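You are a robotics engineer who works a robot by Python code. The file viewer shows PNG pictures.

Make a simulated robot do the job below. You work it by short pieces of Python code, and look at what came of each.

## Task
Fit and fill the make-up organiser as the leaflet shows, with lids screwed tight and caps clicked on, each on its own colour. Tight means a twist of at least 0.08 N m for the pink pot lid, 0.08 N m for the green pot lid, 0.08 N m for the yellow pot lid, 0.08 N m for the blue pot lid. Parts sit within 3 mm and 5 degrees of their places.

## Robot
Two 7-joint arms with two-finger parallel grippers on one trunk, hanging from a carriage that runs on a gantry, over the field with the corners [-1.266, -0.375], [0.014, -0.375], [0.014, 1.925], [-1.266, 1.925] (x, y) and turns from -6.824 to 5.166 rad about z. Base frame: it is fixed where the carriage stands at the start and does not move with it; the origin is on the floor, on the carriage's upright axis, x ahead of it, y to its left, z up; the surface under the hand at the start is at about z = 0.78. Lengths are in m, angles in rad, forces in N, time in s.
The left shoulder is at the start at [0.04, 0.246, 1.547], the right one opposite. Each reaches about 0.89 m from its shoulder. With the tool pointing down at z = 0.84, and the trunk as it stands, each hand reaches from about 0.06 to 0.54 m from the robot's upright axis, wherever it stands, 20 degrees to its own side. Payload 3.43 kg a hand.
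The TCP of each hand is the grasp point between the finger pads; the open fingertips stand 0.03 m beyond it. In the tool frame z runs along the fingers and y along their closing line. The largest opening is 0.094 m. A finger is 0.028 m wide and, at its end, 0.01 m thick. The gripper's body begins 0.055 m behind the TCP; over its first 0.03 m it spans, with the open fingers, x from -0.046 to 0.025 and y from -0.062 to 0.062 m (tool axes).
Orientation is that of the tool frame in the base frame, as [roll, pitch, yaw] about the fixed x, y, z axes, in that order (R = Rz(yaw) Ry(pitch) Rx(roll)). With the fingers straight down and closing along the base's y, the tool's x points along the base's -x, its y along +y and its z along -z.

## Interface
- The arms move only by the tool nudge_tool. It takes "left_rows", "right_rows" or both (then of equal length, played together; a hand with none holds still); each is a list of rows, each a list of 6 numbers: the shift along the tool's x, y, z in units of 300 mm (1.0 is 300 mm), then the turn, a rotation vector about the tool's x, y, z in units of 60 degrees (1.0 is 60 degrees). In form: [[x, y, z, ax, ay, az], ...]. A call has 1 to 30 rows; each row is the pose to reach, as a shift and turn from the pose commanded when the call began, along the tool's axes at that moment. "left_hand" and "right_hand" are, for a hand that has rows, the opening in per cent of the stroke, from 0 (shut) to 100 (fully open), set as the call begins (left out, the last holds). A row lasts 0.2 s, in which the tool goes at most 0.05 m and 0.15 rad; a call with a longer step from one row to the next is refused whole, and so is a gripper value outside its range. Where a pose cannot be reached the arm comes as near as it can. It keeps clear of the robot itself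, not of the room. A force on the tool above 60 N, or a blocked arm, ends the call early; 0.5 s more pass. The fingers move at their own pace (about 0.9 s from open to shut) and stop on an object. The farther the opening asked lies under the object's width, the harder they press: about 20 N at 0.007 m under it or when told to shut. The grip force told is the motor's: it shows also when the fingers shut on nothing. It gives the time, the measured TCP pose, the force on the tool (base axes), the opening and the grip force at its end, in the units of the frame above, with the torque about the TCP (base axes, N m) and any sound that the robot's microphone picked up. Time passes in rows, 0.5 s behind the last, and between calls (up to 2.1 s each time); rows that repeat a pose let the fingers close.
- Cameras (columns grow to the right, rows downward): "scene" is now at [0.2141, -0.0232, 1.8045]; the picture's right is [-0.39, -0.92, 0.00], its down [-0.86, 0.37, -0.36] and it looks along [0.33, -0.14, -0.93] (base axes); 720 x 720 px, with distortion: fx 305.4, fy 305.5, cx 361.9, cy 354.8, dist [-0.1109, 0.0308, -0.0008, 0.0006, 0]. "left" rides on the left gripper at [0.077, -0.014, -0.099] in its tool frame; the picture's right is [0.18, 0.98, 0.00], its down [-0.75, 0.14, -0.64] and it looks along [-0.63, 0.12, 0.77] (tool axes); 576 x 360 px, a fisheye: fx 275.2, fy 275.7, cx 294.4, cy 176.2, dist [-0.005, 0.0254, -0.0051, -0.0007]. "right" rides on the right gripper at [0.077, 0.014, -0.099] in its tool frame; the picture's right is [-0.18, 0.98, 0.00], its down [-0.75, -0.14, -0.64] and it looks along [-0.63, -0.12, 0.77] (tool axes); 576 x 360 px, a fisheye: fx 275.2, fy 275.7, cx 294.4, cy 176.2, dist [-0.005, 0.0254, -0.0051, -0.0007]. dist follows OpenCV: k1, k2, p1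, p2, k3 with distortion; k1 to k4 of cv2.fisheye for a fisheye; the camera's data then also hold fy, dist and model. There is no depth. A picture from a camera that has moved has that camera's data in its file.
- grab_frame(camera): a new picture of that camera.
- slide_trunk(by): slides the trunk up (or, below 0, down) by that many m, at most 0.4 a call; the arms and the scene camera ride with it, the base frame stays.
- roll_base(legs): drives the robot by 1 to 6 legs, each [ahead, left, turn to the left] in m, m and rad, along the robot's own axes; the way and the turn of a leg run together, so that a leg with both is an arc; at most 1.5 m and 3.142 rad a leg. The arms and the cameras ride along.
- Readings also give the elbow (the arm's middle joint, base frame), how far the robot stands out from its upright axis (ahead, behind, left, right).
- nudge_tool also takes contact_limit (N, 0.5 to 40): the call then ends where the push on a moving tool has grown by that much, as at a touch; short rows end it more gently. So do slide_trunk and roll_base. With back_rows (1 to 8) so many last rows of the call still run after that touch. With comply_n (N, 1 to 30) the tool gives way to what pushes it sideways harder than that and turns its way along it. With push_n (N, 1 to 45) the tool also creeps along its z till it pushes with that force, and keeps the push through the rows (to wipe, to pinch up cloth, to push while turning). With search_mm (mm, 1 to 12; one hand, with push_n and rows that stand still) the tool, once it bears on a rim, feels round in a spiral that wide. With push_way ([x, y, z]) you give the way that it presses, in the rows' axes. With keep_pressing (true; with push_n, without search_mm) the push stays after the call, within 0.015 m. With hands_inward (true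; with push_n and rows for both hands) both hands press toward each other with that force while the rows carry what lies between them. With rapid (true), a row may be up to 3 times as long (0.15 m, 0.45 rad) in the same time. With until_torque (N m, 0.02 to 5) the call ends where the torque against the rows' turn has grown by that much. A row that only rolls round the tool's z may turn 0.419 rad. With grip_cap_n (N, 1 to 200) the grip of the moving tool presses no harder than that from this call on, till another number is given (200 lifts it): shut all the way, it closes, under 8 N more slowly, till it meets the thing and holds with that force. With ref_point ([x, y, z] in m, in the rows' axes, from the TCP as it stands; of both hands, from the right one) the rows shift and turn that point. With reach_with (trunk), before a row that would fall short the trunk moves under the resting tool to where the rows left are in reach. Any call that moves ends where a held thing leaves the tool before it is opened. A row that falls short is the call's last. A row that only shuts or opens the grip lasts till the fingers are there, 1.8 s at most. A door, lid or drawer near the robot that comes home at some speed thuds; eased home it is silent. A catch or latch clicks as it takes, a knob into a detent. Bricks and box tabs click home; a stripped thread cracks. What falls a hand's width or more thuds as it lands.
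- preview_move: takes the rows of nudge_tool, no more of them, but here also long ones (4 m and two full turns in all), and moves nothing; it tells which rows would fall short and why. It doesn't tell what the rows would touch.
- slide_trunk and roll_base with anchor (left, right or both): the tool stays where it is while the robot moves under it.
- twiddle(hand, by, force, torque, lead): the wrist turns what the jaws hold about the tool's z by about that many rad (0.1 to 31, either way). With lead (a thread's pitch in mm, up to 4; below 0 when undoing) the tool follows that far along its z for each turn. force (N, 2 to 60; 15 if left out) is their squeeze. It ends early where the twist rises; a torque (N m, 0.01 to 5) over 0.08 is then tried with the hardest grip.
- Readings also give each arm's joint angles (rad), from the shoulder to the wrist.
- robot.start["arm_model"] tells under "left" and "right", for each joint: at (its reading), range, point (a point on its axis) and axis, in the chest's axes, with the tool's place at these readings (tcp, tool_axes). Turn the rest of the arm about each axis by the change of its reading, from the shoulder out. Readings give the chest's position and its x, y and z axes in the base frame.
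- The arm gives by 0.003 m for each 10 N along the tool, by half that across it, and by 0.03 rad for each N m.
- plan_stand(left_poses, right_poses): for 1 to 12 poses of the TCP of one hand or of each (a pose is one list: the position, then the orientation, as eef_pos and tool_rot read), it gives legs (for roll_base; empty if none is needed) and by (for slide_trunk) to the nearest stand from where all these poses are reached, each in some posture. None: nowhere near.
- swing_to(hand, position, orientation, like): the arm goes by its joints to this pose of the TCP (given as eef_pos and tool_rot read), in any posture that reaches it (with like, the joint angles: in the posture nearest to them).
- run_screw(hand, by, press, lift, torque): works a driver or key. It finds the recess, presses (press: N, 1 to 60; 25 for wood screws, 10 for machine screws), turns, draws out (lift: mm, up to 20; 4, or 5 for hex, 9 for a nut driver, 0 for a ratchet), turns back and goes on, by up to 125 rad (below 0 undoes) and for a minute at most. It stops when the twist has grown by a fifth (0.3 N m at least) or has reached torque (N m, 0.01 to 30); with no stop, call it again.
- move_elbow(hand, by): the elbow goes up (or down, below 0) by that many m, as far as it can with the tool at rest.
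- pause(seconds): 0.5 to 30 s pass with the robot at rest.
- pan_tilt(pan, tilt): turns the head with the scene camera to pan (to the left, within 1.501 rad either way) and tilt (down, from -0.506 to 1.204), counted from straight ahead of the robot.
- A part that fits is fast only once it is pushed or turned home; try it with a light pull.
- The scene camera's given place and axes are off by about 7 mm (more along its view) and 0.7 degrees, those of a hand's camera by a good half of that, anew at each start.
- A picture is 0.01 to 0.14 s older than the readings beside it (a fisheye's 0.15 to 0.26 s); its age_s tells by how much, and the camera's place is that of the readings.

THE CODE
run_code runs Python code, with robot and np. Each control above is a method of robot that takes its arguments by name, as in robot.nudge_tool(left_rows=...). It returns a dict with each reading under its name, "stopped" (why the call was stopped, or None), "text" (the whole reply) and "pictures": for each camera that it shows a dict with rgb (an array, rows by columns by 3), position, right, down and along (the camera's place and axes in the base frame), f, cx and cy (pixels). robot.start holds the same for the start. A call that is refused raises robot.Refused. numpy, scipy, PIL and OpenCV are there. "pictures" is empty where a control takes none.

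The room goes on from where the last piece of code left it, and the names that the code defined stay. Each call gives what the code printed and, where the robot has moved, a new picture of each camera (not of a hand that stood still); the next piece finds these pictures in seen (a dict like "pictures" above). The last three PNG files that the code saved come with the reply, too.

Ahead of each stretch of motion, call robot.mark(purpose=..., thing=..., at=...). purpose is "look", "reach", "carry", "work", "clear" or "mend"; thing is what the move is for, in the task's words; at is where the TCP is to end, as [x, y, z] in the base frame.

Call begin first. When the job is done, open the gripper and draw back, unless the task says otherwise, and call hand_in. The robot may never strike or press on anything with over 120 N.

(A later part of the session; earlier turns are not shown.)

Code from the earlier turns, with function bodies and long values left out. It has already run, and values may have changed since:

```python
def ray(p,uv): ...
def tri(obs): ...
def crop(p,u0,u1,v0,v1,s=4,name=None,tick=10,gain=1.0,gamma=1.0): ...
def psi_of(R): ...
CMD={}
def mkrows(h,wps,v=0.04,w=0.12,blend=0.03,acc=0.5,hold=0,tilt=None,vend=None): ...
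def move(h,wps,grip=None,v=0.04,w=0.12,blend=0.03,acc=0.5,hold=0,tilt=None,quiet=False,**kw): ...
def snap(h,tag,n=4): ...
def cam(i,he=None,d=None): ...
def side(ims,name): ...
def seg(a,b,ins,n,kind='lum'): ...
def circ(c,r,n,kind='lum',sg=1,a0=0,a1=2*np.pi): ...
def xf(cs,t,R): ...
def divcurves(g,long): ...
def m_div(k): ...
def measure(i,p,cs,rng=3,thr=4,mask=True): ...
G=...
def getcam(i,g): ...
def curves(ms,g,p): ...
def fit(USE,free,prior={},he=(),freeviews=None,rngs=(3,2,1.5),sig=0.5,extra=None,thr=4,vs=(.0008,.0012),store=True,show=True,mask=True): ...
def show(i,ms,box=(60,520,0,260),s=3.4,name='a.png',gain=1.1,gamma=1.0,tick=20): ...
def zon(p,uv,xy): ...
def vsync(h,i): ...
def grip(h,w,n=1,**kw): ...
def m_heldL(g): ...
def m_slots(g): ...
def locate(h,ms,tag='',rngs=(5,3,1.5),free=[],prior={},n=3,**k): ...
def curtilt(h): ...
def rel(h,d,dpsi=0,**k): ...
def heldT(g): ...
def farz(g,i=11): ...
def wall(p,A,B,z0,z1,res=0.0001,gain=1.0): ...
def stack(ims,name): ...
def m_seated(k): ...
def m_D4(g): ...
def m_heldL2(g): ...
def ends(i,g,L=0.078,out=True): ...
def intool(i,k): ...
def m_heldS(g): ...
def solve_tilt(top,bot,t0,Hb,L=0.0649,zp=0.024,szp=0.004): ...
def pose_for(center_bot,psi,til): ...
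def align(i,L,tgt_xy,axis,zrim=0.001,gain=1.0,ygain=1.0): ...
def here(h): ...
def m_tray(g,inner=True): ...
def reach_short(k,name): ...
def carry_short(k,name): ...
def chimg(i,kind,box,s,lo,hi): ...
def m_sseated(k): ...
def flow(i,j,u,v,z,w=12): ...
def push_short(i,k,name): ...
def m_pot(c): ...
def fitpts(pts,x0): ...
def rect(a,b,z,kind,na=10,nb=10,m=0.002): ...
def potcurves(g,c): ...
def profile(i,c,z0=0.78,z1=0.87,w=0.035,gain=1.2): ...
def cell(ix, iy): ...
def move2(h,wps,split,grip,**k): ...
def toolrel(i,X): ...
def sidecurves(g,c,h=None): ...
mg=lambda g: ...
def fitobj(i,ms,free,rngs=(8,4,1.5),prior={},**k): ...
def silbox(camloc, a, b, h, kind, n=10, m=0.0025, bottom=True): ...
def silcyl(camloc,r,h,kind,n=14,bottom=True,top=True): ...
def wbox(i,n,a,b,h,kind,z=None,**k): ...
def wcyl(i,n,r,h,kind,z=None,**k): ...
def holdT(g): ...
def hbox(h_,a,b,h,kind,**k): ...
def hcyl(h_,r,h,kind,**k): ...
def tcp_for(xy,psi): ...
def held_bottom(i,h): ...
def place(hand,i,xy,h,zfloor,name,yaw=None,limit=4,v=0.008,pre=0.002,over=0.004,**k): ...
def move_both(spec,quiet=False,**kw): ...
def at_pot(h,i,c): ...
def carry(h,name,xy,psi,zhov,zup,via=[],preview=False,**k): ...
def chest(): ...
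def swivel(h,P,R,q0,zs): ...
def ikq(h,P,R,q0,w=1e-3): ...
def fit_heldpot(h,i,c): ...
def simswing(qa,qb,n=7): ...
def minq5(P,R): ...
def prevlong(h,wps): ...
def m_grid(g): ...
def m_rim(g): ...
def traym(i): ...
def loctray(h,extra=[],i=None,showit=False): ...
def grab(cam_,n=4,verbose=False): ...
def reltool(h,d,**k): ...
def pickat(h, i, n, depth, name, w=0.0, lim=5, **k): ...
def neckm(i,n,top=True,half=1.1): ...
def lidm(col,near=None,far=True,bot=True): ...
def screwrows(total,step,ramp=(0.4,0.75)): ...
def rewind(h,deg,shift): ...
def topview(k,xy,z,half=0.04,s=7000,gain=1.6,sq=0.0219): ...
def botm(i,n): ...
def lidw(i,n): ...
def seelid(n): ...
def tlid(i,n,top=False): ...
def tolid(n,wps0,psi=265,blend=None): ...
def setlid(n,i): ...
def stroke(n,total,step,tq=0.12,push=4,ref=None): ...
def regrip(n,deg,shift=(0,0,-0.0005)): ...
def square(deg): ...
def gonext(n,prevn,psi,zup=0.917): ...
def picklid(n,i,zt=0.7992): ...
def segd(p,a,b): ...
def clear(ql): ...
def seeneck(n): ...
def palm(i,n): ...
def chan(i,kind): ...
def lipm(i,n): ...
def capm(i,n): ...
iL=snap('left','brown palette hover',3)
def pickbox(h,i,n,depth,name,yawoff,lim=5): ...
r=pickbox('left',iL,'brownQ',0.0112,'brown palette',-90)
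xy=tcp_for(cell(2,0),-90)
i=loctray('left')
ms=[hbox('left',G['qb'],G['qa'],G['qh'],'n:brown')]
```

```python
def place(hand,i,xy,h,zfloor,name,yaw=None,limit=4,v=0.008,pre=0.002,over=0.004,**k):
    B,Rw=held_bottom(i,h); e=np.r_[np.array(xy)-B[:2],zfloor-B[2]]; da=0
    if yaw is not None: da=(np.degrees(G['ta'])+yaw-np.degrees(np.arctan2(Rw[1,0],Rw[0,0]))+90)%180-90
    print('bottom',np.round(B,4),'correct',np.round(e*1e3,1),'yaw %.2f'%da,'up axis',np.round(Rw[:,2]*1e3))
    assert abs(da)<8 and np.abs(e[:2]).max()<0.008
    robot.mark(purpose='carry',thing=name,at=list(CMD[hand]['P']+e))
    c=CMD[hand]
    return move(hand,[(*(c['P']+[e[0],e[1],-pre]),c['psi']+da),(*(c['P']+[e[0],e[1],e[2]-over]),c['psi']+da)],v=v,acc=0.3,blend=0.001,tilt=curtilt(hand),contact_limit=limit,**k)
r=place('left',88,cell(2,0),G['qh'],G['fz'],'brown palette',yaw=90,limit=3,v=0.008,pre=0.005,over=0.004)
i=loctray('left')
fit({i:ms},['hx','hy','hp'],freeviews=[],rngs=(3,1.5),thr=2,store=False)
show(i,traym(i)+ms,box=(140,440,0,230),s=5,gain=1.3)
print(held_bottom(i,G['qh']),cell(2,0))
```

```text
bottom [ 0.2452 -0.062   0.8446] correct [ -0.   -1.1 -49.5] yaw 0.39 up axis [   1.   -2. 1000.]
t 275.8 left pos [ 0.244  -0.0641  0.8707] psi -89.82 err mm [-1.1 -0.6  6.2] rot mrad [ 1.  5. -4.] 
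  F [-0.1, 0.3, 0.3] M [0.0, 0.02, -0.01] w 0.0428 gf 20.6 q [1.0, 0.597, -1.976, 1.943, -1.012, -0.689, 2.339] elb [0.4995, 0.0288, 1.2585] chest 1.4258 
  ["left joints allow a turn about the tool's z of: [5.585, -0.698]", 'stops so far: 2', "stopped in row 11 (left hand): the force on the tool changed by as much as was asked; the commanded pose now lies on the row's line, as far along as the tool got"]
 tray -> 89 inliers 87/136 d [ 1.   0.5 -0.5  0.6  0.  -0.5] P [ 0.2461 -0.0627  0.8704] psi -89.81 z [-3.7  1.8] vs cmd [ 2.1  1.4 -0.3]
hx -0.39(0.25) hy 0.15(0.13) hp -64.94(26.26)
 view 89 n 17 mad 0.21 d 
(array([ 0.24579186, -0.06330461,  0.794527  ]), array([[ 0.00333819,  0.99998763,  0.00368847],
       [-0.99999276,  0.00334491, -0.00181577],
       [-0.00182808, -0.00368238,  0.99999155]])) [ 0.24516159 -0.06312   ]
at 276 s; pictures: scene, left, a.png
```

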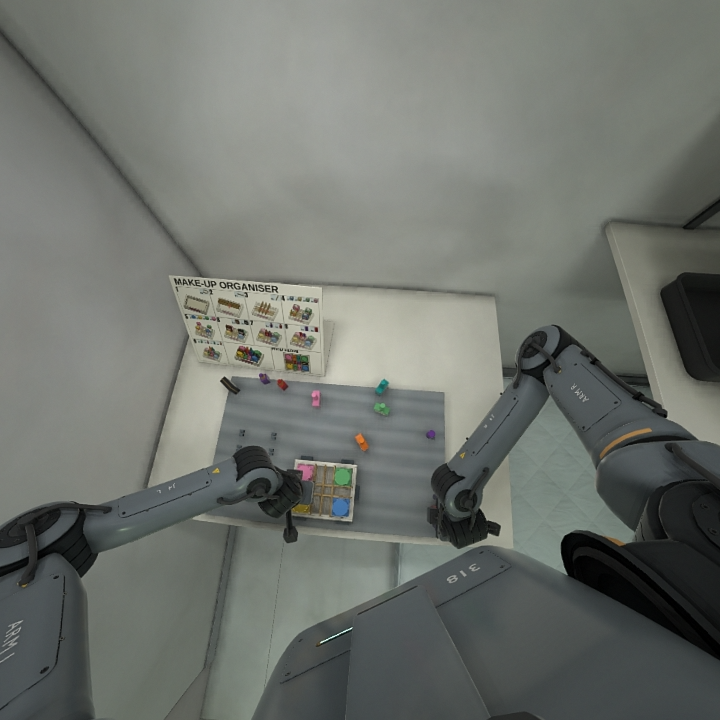

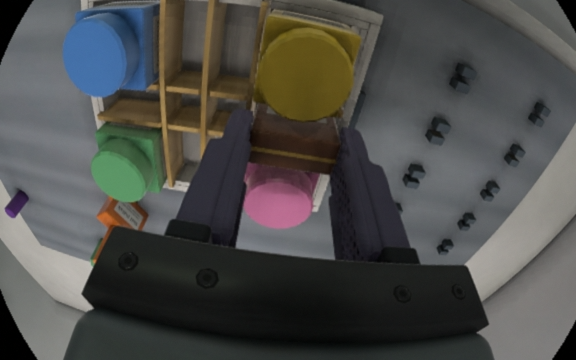

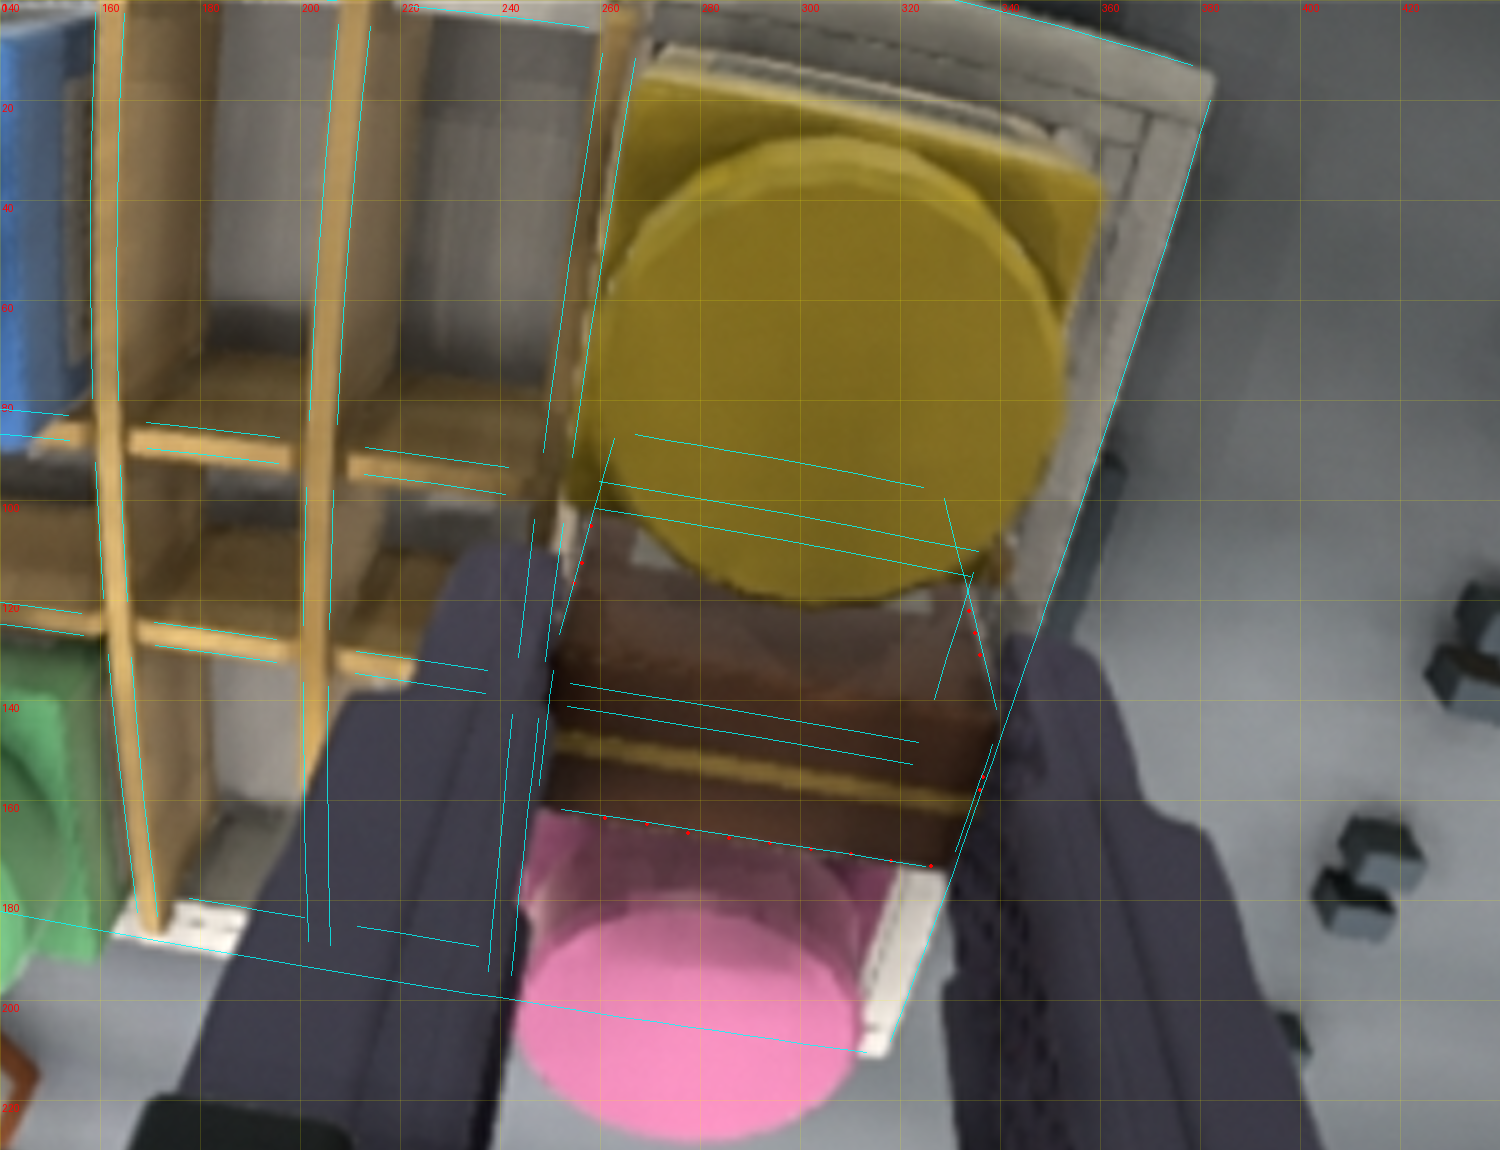

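```python
vsync('left',89)
c=CMD['left']['P'].copy(); kq=(G['blackQx'],G['blackQy']-0.003); ps=np.degrees(G['blackQa'])-90
wps=[(c[0],c[1],0.905,-90),(c[0]+0.04,c[1]-0.035,0.915,-94),(kq[0],kq[1],0.912,ps),(kq[0],kq[1],0.889,ps)]
kw=dict(v=0.04,w=0.14,blend=[0.012,0.02,0.02],acc=0.45,hold=1)
rows,_=mkrows('left',wps,**kw); t=robot.preview_move(left_rows=rows)['text']; print(len(rows),t)
if 'every row' in t:
    robot.mark(purpose='clear',thing='brown palette',at=[c[0],c[1],0.905])
    grip('left',0.060)
    robot.mark(purpose='reach',thing='black palette',at=[kq[0],kq[1],0.889])
    move('left',wps,**kw)
    iL=snap('left','black palette hover',3); print(iL)
    G.update(qz=0.8435,blackQy=kq[1])
    ms=palm(iL,'black'); fitobj(iL,ms,['blackQx','blackQy','blackQa','qz'],prior={'qz':(0.8435,0.001)},thr=2); show(iL,ms,gain=1.5)
```

```text
vsync [ 2.1  1.4 -0.3] [ 0.8 -0.9  0.1]
14 every row is in reach
t 276.6 left pos [ 0.2441 -0.064   0.8706] psi -89.82 err mm [-2.  -1.3  0.2] rot mrad [-1.  1. -0.] 
  F [-0.4, -0.6, -1.3] M [0.03, -0.01, 0.01] w 0.0599 gf 0.0 q [1.0, 0.597, -1.976, 1.943, -1.012, -0.689, 2.339] elb [0.4995, 0.0288, 1.2585] chest 1.4258 
  ["left joints allow a turn about the tool's z of: [5.585, -0.698]", 'stops so far: 2']
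t 279.9 left pos [ 0.5061 -0.322   0.8896] psi -125.91 err mm [-1.   0.3  0.6] rot mrad [-1.  0. -6.] 
  F [0.6, -0.4, -0.3] M [0.04, 0.01, 0.01] w 0.0599 gf 0.1 q [1.241, 0.257, -2.039, 0.639, -0.974, 0.216, 0.993] elb [0.4387, -0.0835, 1.3047] chest 1.4245 
  ["left joints allow a turn about the tool's z of: [4.363, -6.283]", 'stops so far: 2']
90
blackQx 505.96(0.09) blackQy -325.30(0.17) blackQa -633.63(6.62) qz 843.32(0.33)
 view 90 n 58 mad 0.17 d
at 280 s; pictures: scene, left, a.png
```

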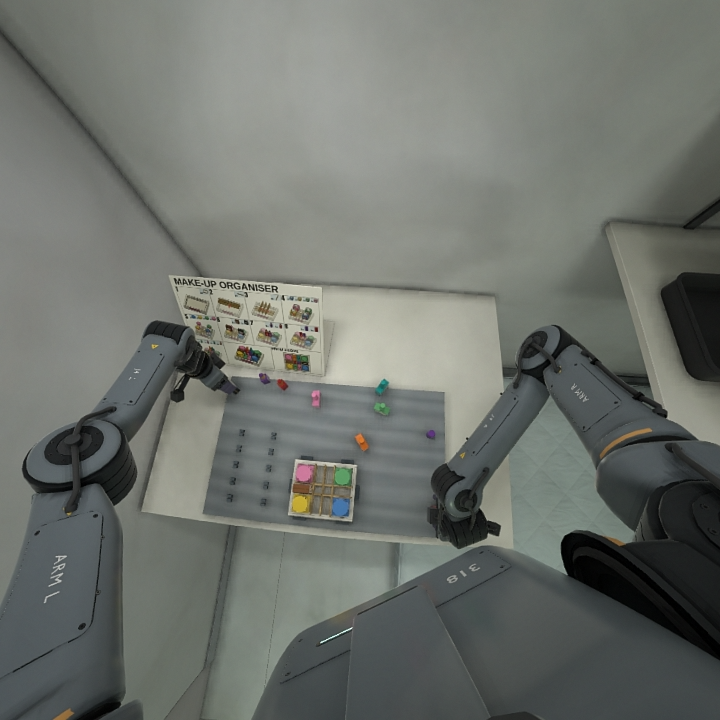

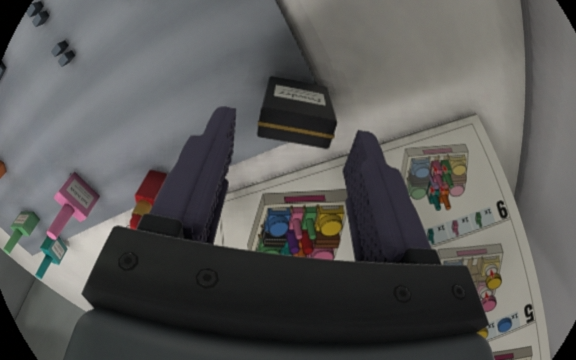

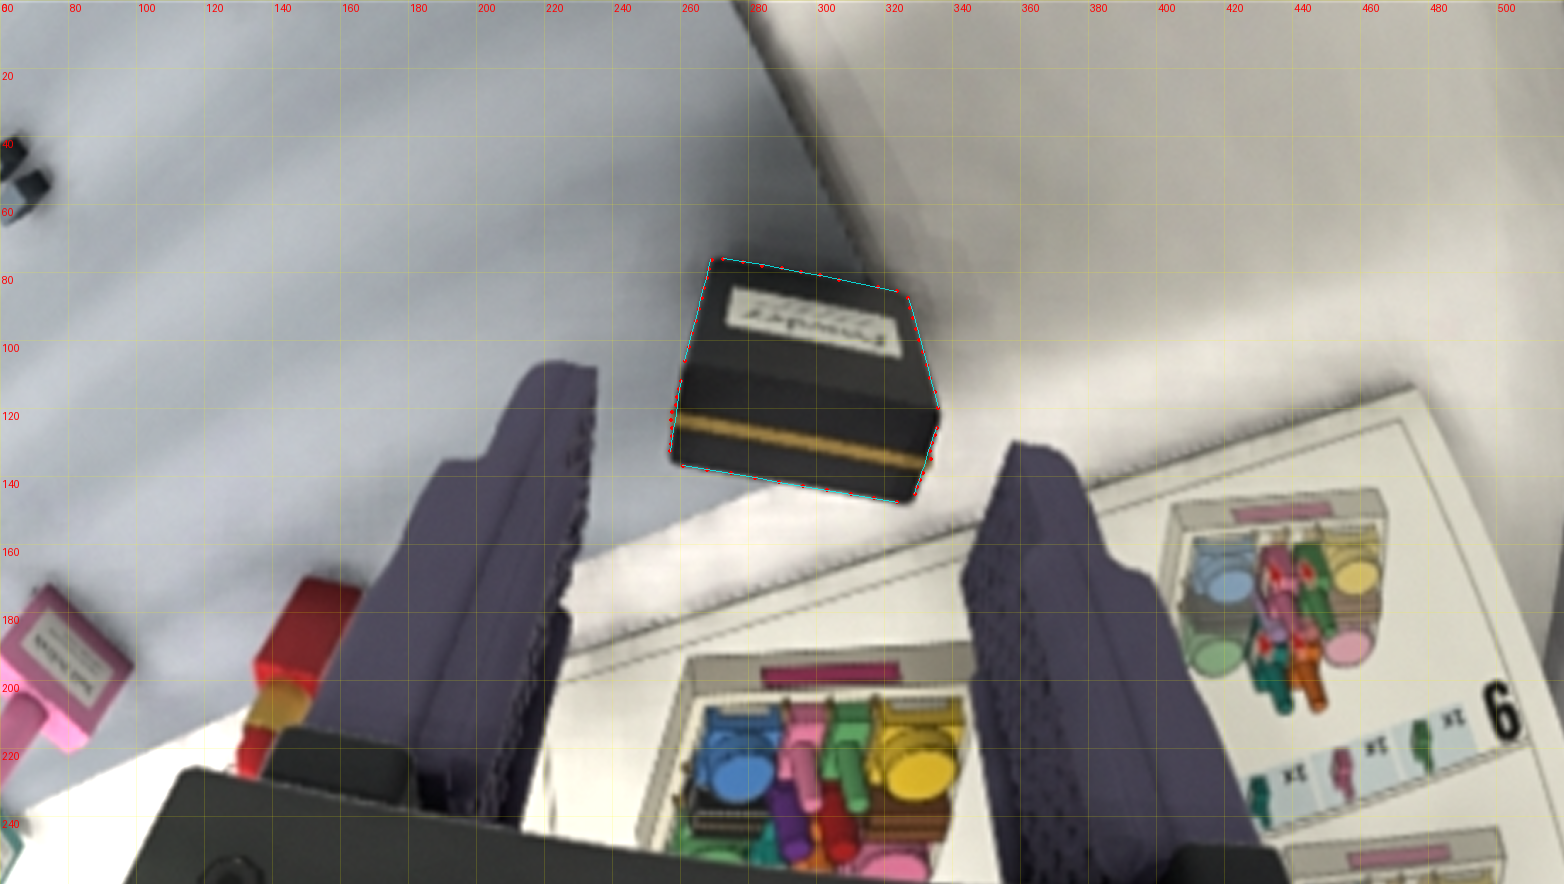

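```python
G['blackQz']=G['qz']; c=CMD['left']
prevlong('left',[(c['P'][0],c['P'][1]-0.003,0.861,c['psi'])])
r=pickbox('left',iL,'blackQ',0.0112,'black palette',-90)
if not r['stopped']:
    grip('left',0.0)
    i=snap('left','black gripped',3); print(i)
    G.update(hx=0,hy=0,hz=0.019,ha=0,hp=0,hr=0)
    ms=[hbox('left',G['qb'],G['qa'],G['qh'],'dark')]
    fitobj(i,ms,['hx','hy','hz','ha'],prior={'hz':(0.019,0.002)},thr=2)
    show(i,ms,box=(200,400,50,200),s=7,gain=1.8)
    xy=tcp_for(cell(-2,0),-90); carry('left','black palette',xy,-90,0.918,0.952,preview=True,hold=1)
```

```text
every row is in reach
correct [  0.5  -2.5 -27.3] yaw -0.39
t 281.5 left pos [ 0.5056 -0.3248  0.8624] psi -125.91 err mm [-2.1  0.   0.7] rot mrad [0. 2. 0.] 
  F [-0.4, 0.2, 0.1] M [-0.03, -0.02, 0.0] w 0.0599 gf 0.0 q [1.159, 0.126, -2.135, 0.379, -0.925, 0.356, 0.962] elb [0.3957, -0.0947, 1.2771] chest 1.4245 
  ["left joints allow a turn about the tool's z of: [4.363, -2.094]", 'stops so far: 2']
t 282.7 left pos [ 0.5061 -0.3252  0.8626] psi -125.91 err mm [-1.6 -0.4  0.9] rot mrad [0. 2. 0.] 
  F [-0.2, -0.2, -0.5] M [0.02, 0.01, 0.01] w 0.043 gf 19.7 q [1.159, 0.124, -2.135, 0.377, -0.923, 0.356, 0.962] elb [0.3954, -0.0983, 1.2744] chest 1.4245 
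  ["left joints allow a turn about the tool's z of: [4.363, -2.094]", 'stops so far: 2']
91
hx -0.32(0.20) hy -0.08(0.09) hz 19.52(0.31) ha -7.00(6.64)
 view 91 n 36 mad 0.11 d 
18 every row is in reach
at 283 s; pictures: scene, left, a.png
```

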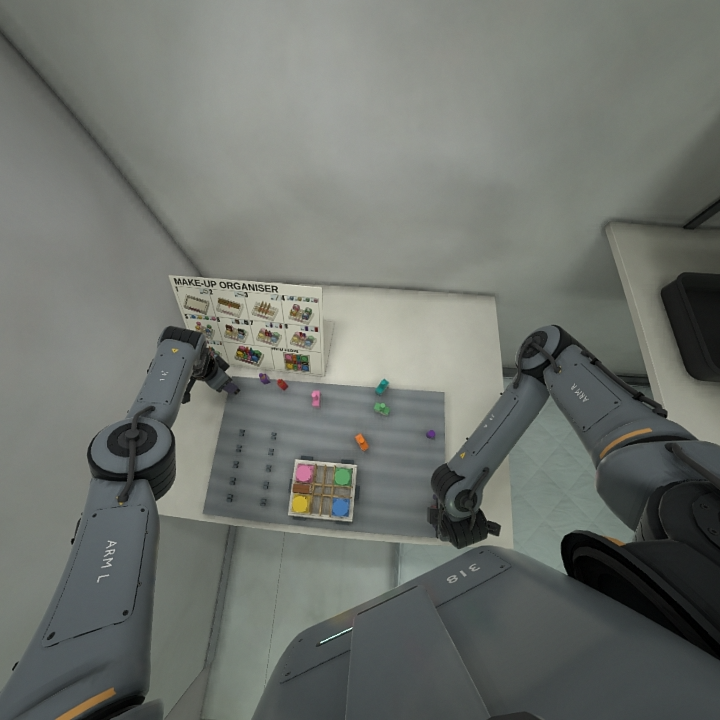

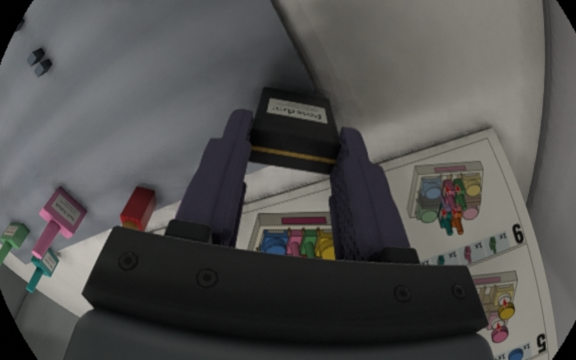

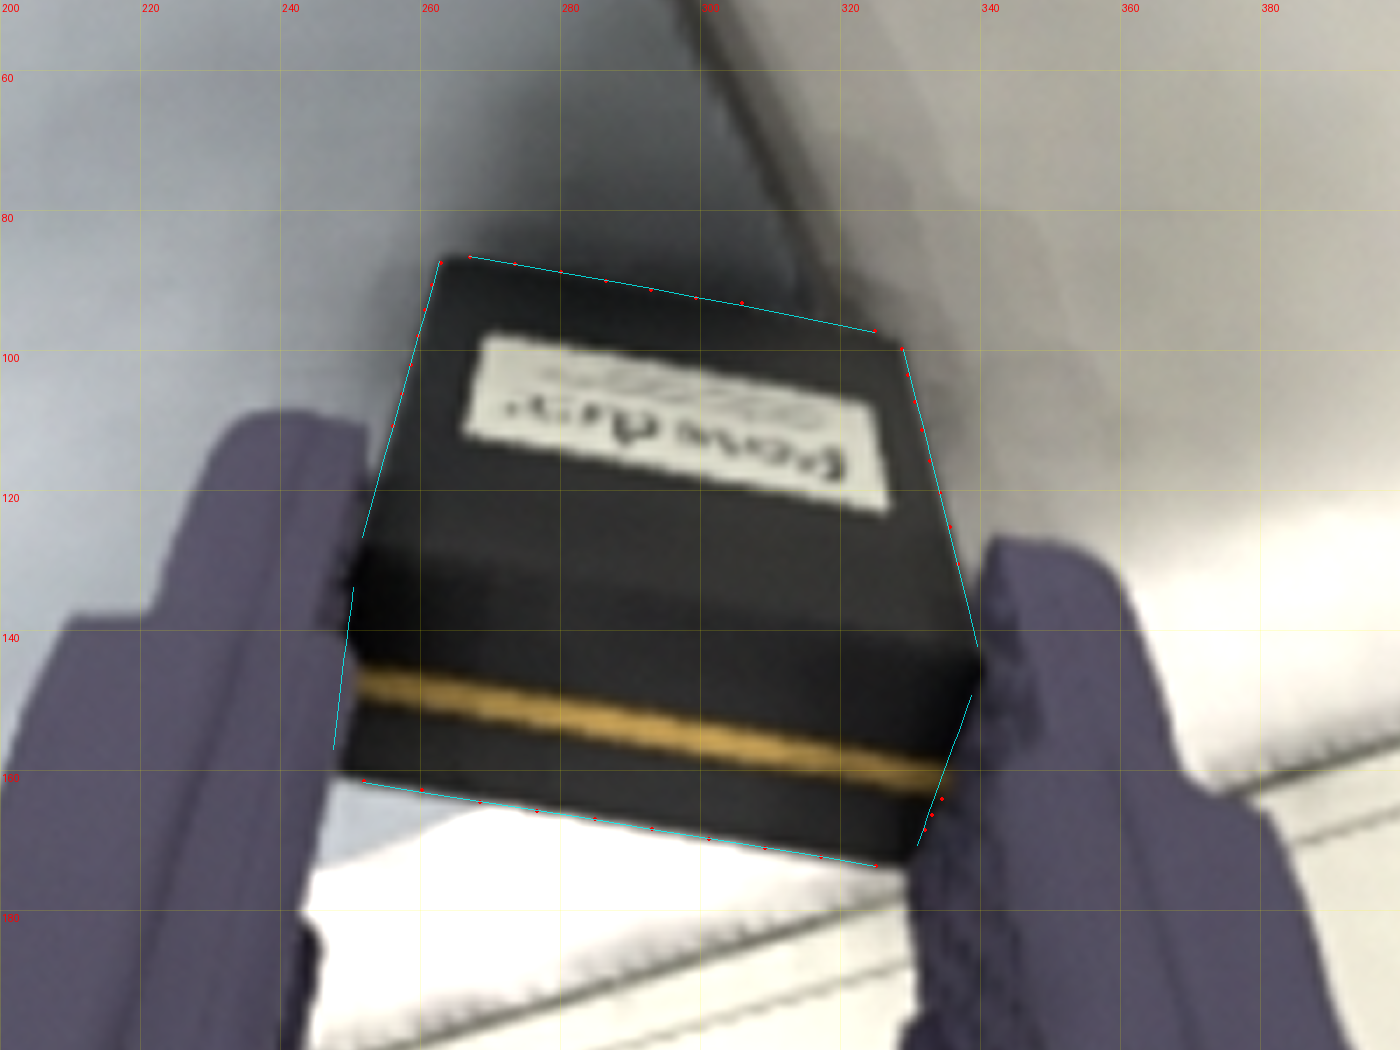

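```python
G.update(hx=-0.0006,hy=0.0,hz=0.0199,ha=0.0)
xy=tcp_for(cell(-2,0),-90)
carry('left','black palette',xy,-90,0.917,0.952,hold=1)
i=loctray('left')
ms=[hbox('left',G['qb'],G['qa'],G['qh'],'dark')]
fit({i:ms},['hx','hy','hp'],freeviews=[],rngs=(3,1.5),thr=2,store=False)
show(i,traym(i)+ms,box=(200,500,0,230),s=5,gain=1.3)
print(held_bottom(i,G['qh'])[0],cell(-2,0))
```

```text
t 286.8 left pos [ 0.142  -0.0627  0.9175] psi -90.39 err mm [-0.6 -0.1  0.5] rot mrad [ 4. -2. -7.] 
  F [-0.2, -0.2, -0.2] M [-0.01, 0.02, -0.02] w 0.043 gf 20.1 q [1.101, 0.232, -2.047, 2.019, -1.236, -0.658, 2.875] elb [0.4213, -0.0734, 1.2617] chest 1.4263 
  ["left joints allow a turn about the tool's z of: [6.109, -0.175]", 'stops so far: 2']
 tray -> 92 inliers 79/124 d [ 1.2  0.3 -0.7 -1.  -0.4  0. ] P [ 0.1426 -0.0624  0.9174] psi -90.36 z [2.6 3.1] vs cmd [0.1 0.3 0.4]
hx -0.39(0.13) hy -0.17(0.08) hp -2.36(3.49)
 view 92 n 40 mad 0.12 d 
[ 0.14282937 -0.06275153  0.8418458 ] [ 0.14256166 -0.06323472]
at 287 s; pictures: scene, left, a.png
```

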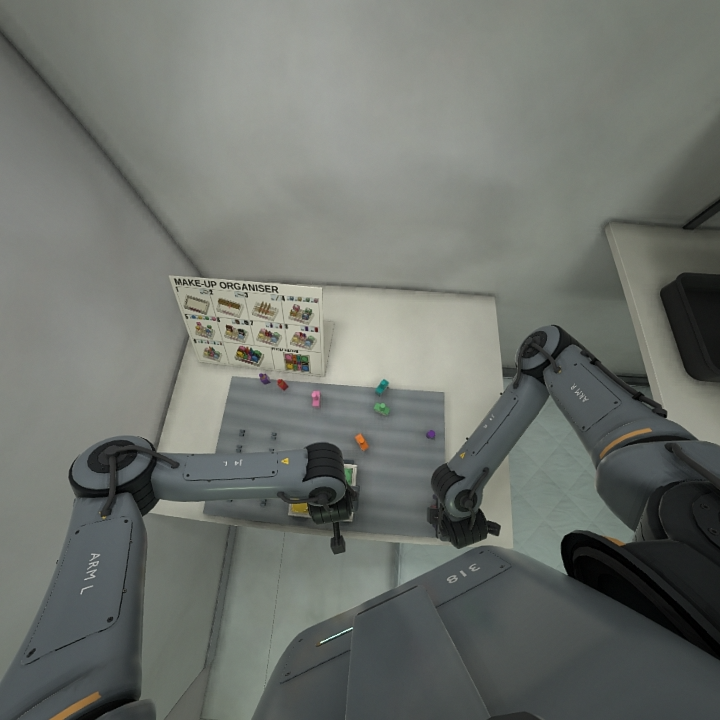

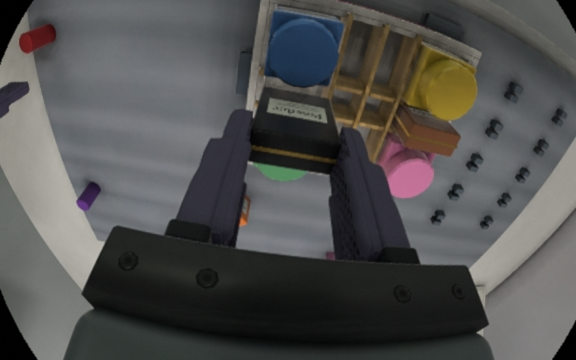

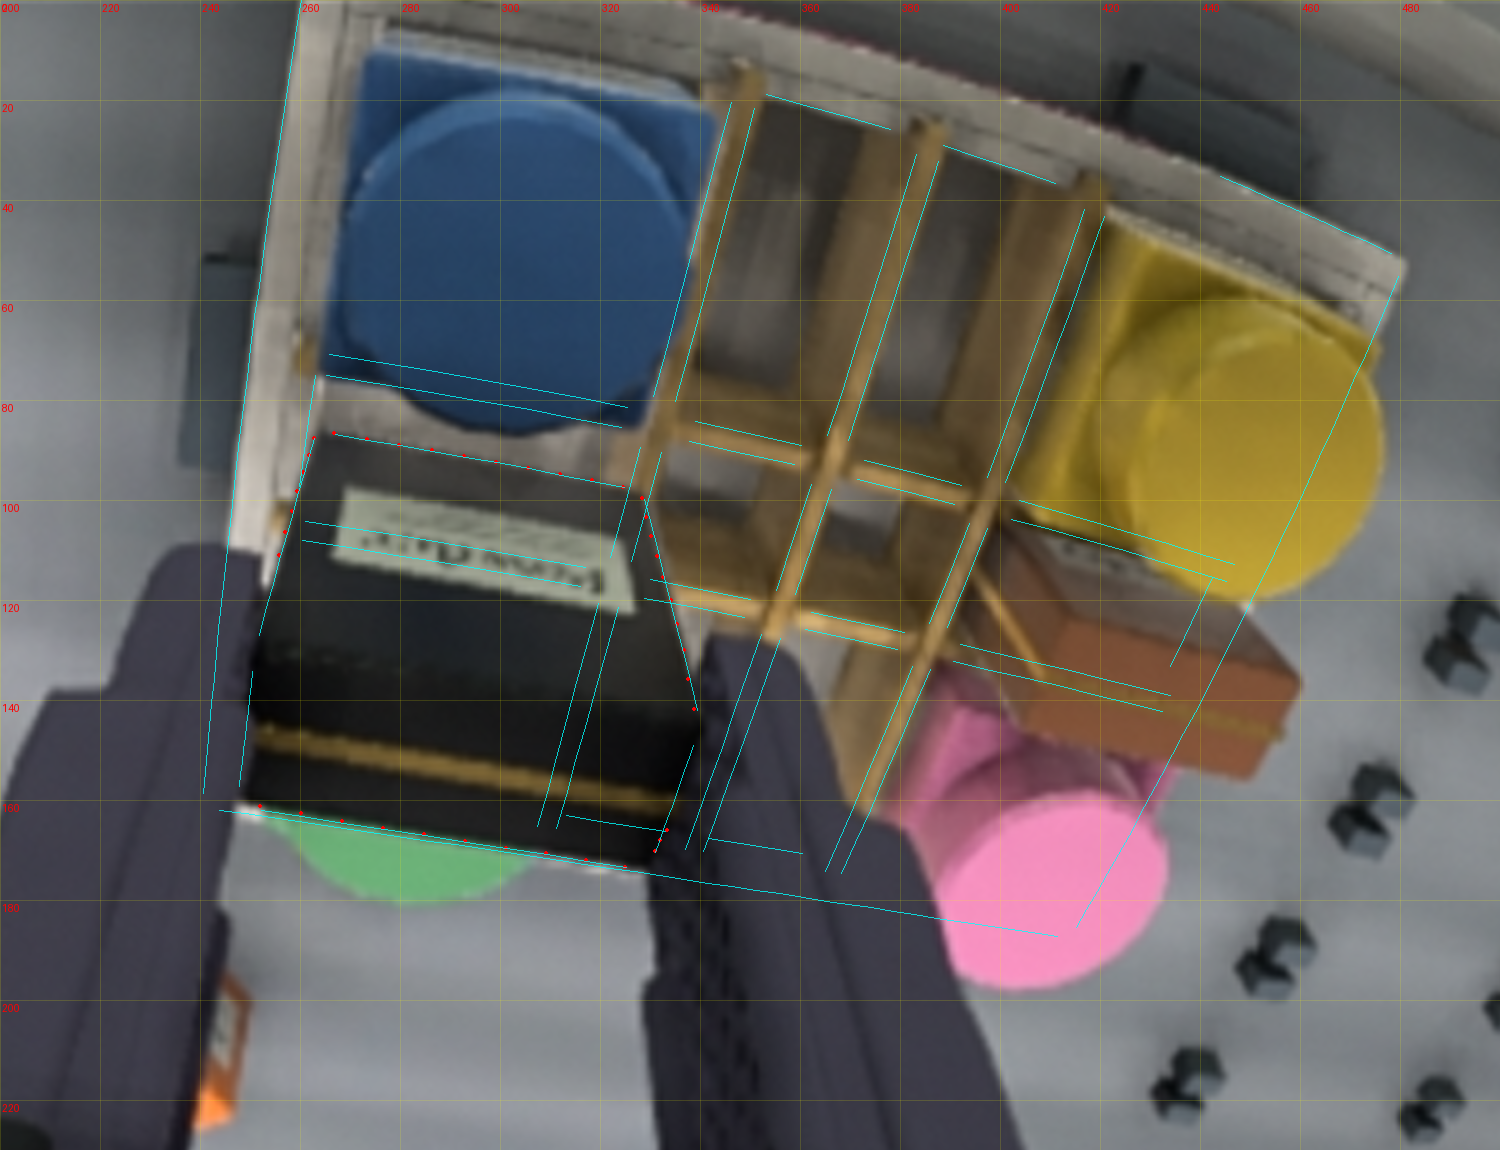

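```python
r=place('left',92,cell(-2,0),G['qh'],G['fz'],'black palette',yaw=90,limit=3,v=0.008,pre=0.005,over=0.004)
i=loctray('left')
fit({i:ms},['hx','hy'],freeviews=[],rngs=(3,1.5),thr=2,store=False)
show(i,traym(i)+ms,box=(200,500,0,230),s=5,gain=1.3)
print(held_bottom(i,G['qh']),cell(-2,0))
```

```text
bottom [ 0.1428 -0.0628  0.8418] correct [ -0.3  -0.5 -46.8] yaw 0.43 up axis [  -3.   -3. 1000.]
t 289.7 left pos [ 0.1422 -0.0616  0.8702] psi -89.76 err mm [-0.1  1.5  4. ] rot mrad [ 1. -0. -3.] 
  F [-0.9, 0.5, 1.3] M [-0.02, 0.05, 0.01] w 0.043 gf 19.9 q [0.988, 0.262, -2.044, 1.881, -1.133, -0.721, 2.691] elb [0.4201, -0.0482, 1.2289] chest 1.4258 
  ["left joints allow a turn about the tool's z of: [5.934, -0.524]", 'stops so far: 2', "stopped in row 10 (left hand): the force on the tool changed by as much as was asked; the commanded pose now lies on the row's line, as far along as the tool got"]
 tray -> 93 inliers 59/103 d [ 1.3 -0.   0.2 -0.5 -0.6 -1.3] P [ 0.1426 -0.0623  0.8701] psi -89.86 z [1.8 1.2] vs cmd [ 0.4 -0.7 -0.1]
hx -0.25(0.12) hy -0.30(0.14)
 view 93 n 16 mad 0.17 d 
(array([ 0.1427594 , -0.06285354,  0.79447487]), array([[ 0.00236945,  0.99999562, -0.00177399],
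       [-0.99999644,  0.00236727, -0.00122771],
       [-0.0012235 ,  0.00177689,  0.99999767]])) [ 0.14256166 -0.06323472]
at 290 s; pictures: scene, left, a.png
```

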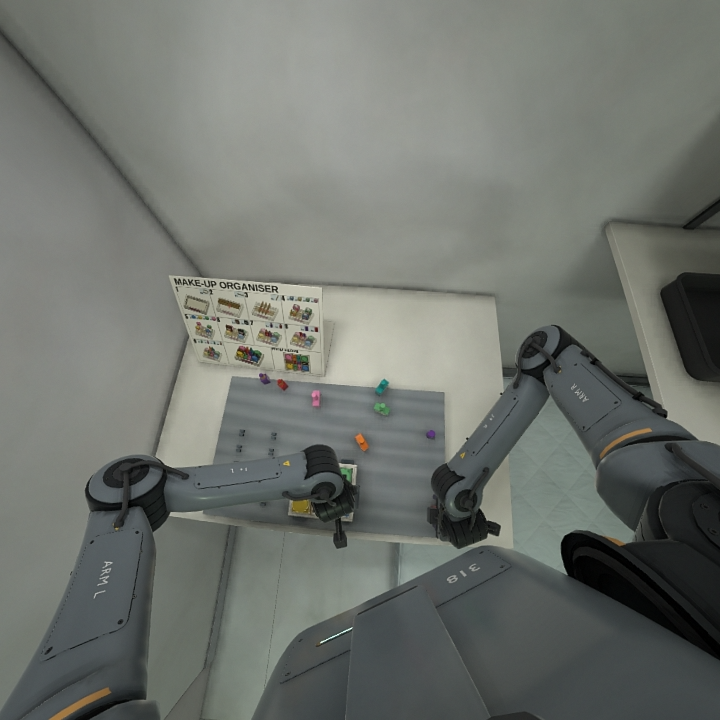

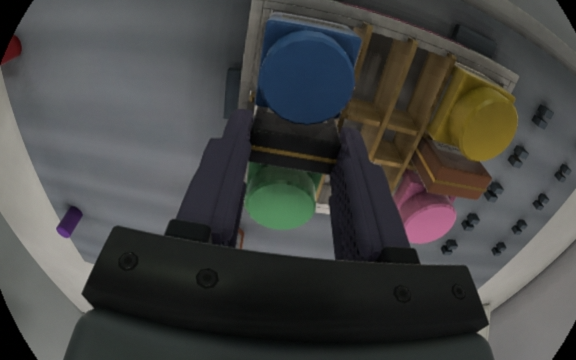

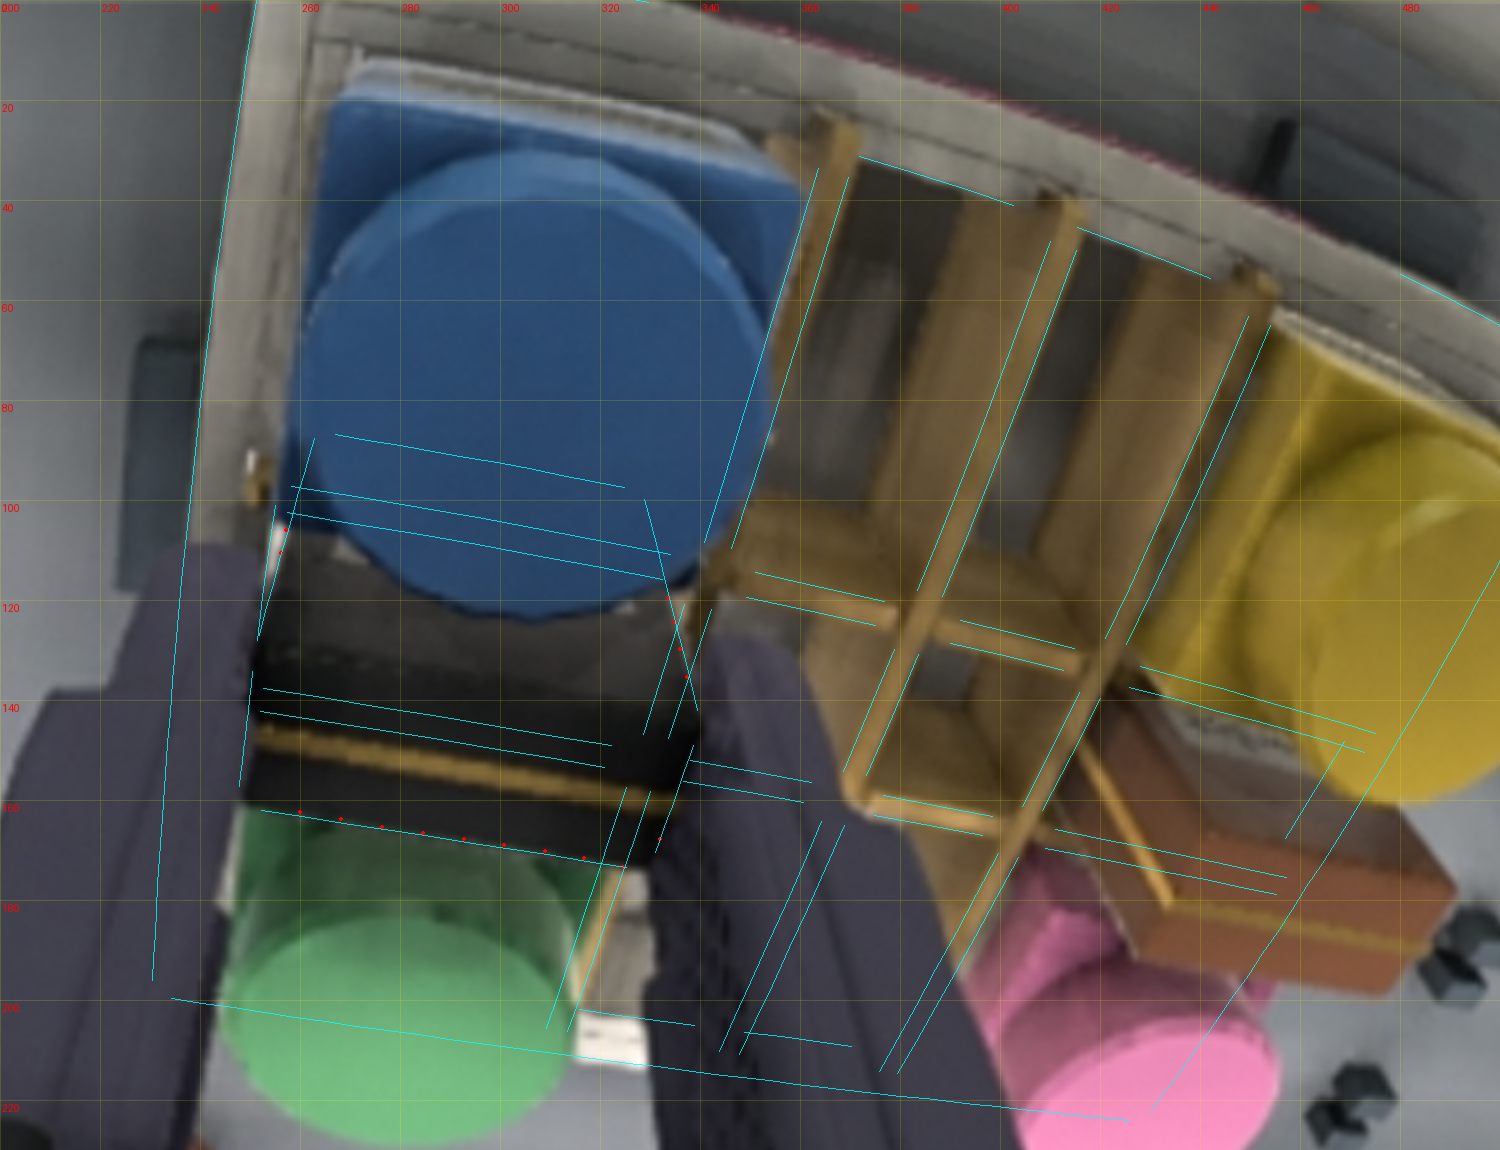

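```python
print(tri([(cam(65),np.array([137.,52])),(cam(66),np.array([129.,97])),(cam(85),np.array([86.,198]))]))
print(tri([(cam(90),np.array([476.,113.5])),(cam(91),np.array([492.,128]))]))
ps_=grab('scene',1)
side([crop(cam(90),380,576,100,360,s=3.5,gain=1.2),crop(cam(91),380,576,100,360,s=3.5,gain=1.2)],'a.png')
crop(ps_,160,340,265,390,s=8,tick=10).save('b.png')
```

```text
(array([ 0.23068738, -0.38551012,  0.78668337]), [array([-1.6,  0.4]), array([-1.1, -2.6]), array([-1.4, -0.7])])
(array([ 0.64241548, -0.39443118,  0.79521988]), [array([-0.2,  0.2]), array([ 0.2, -0.2])])
at 290 s; pictures: a.png, b.png
```

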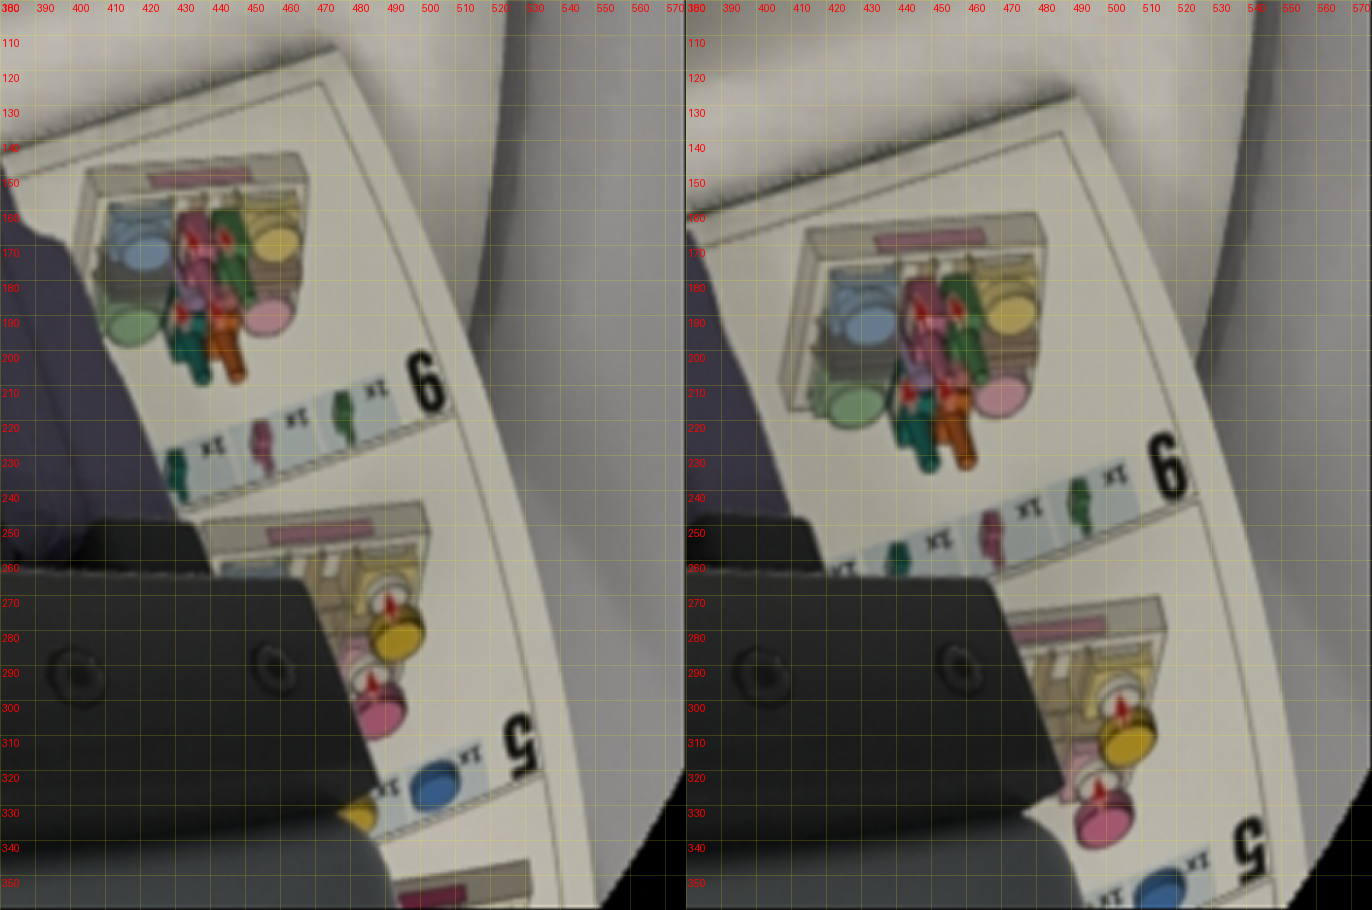

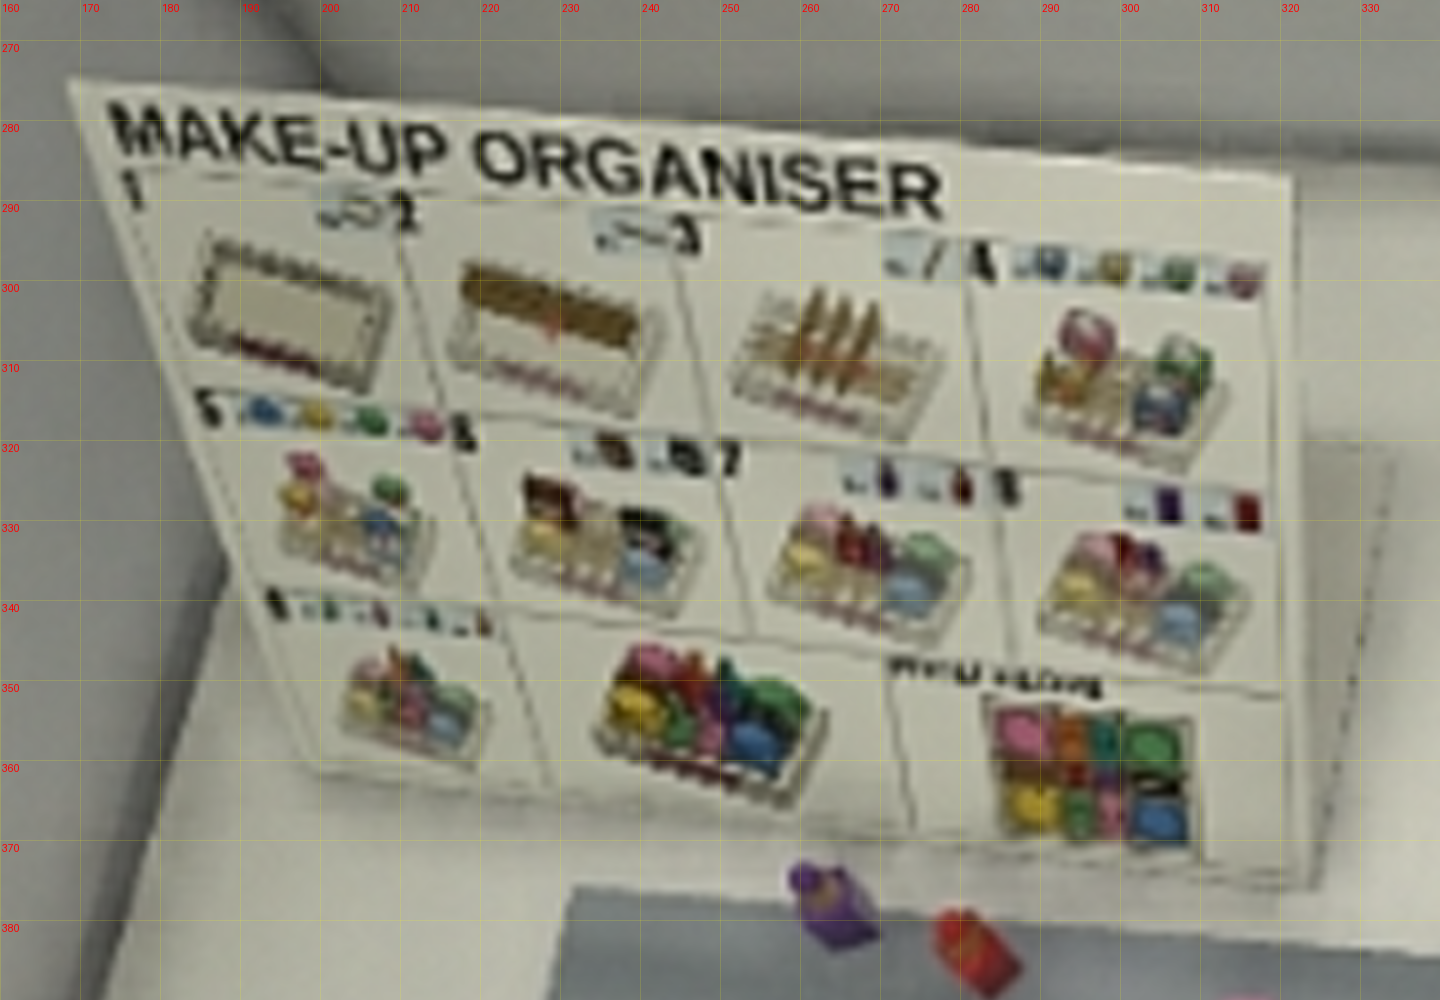

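```python
def onx(p,uv,x):
    r=ray(p,np.array(uv,float)); return p['position']+r*((x-p['position'][0])/r[...,0])[...,None]
for x in (0.645,0.655): print(np.round(onx(cam(90),[(476,113),(514,197),(540,290),(549,358)],x),3))
print(np.round(onx(cam(66),[(129,97),(0,152)],0.231),3)); print(np.round(onx(cam(65),[(137,52),(50,5)],0.231),3))
print(np.round(onx(ps_,[(168,274.5),(198.5,362)],0.645),3))
```

```text
[[ 0.645 -0.397  0.791]
 [ 0.645 -0.437  0.858]
 [ 0.645 -0.48   0.924]
 [ 0.645 -0.516  0.977]]
[[ 0.655 -0.41   0.773]
 [ 0.655 -0.454  0.847]
 [ 0.655 -0.501  0.919]
 [ 0.655 -0.541  0.976]]
[[ 0.231 -0.383  0.787]
 [ 0.231 -0.439  0.874]]
[[ 0.231 -0.385  0.784]
 [ 0.231 -0.428  0.86 ]]
[[ 0.645 -0.564  1.025]
 [ 0.645 -0.405  0.763]]
at 290 s; pictures: none, as the robot has not moved
```

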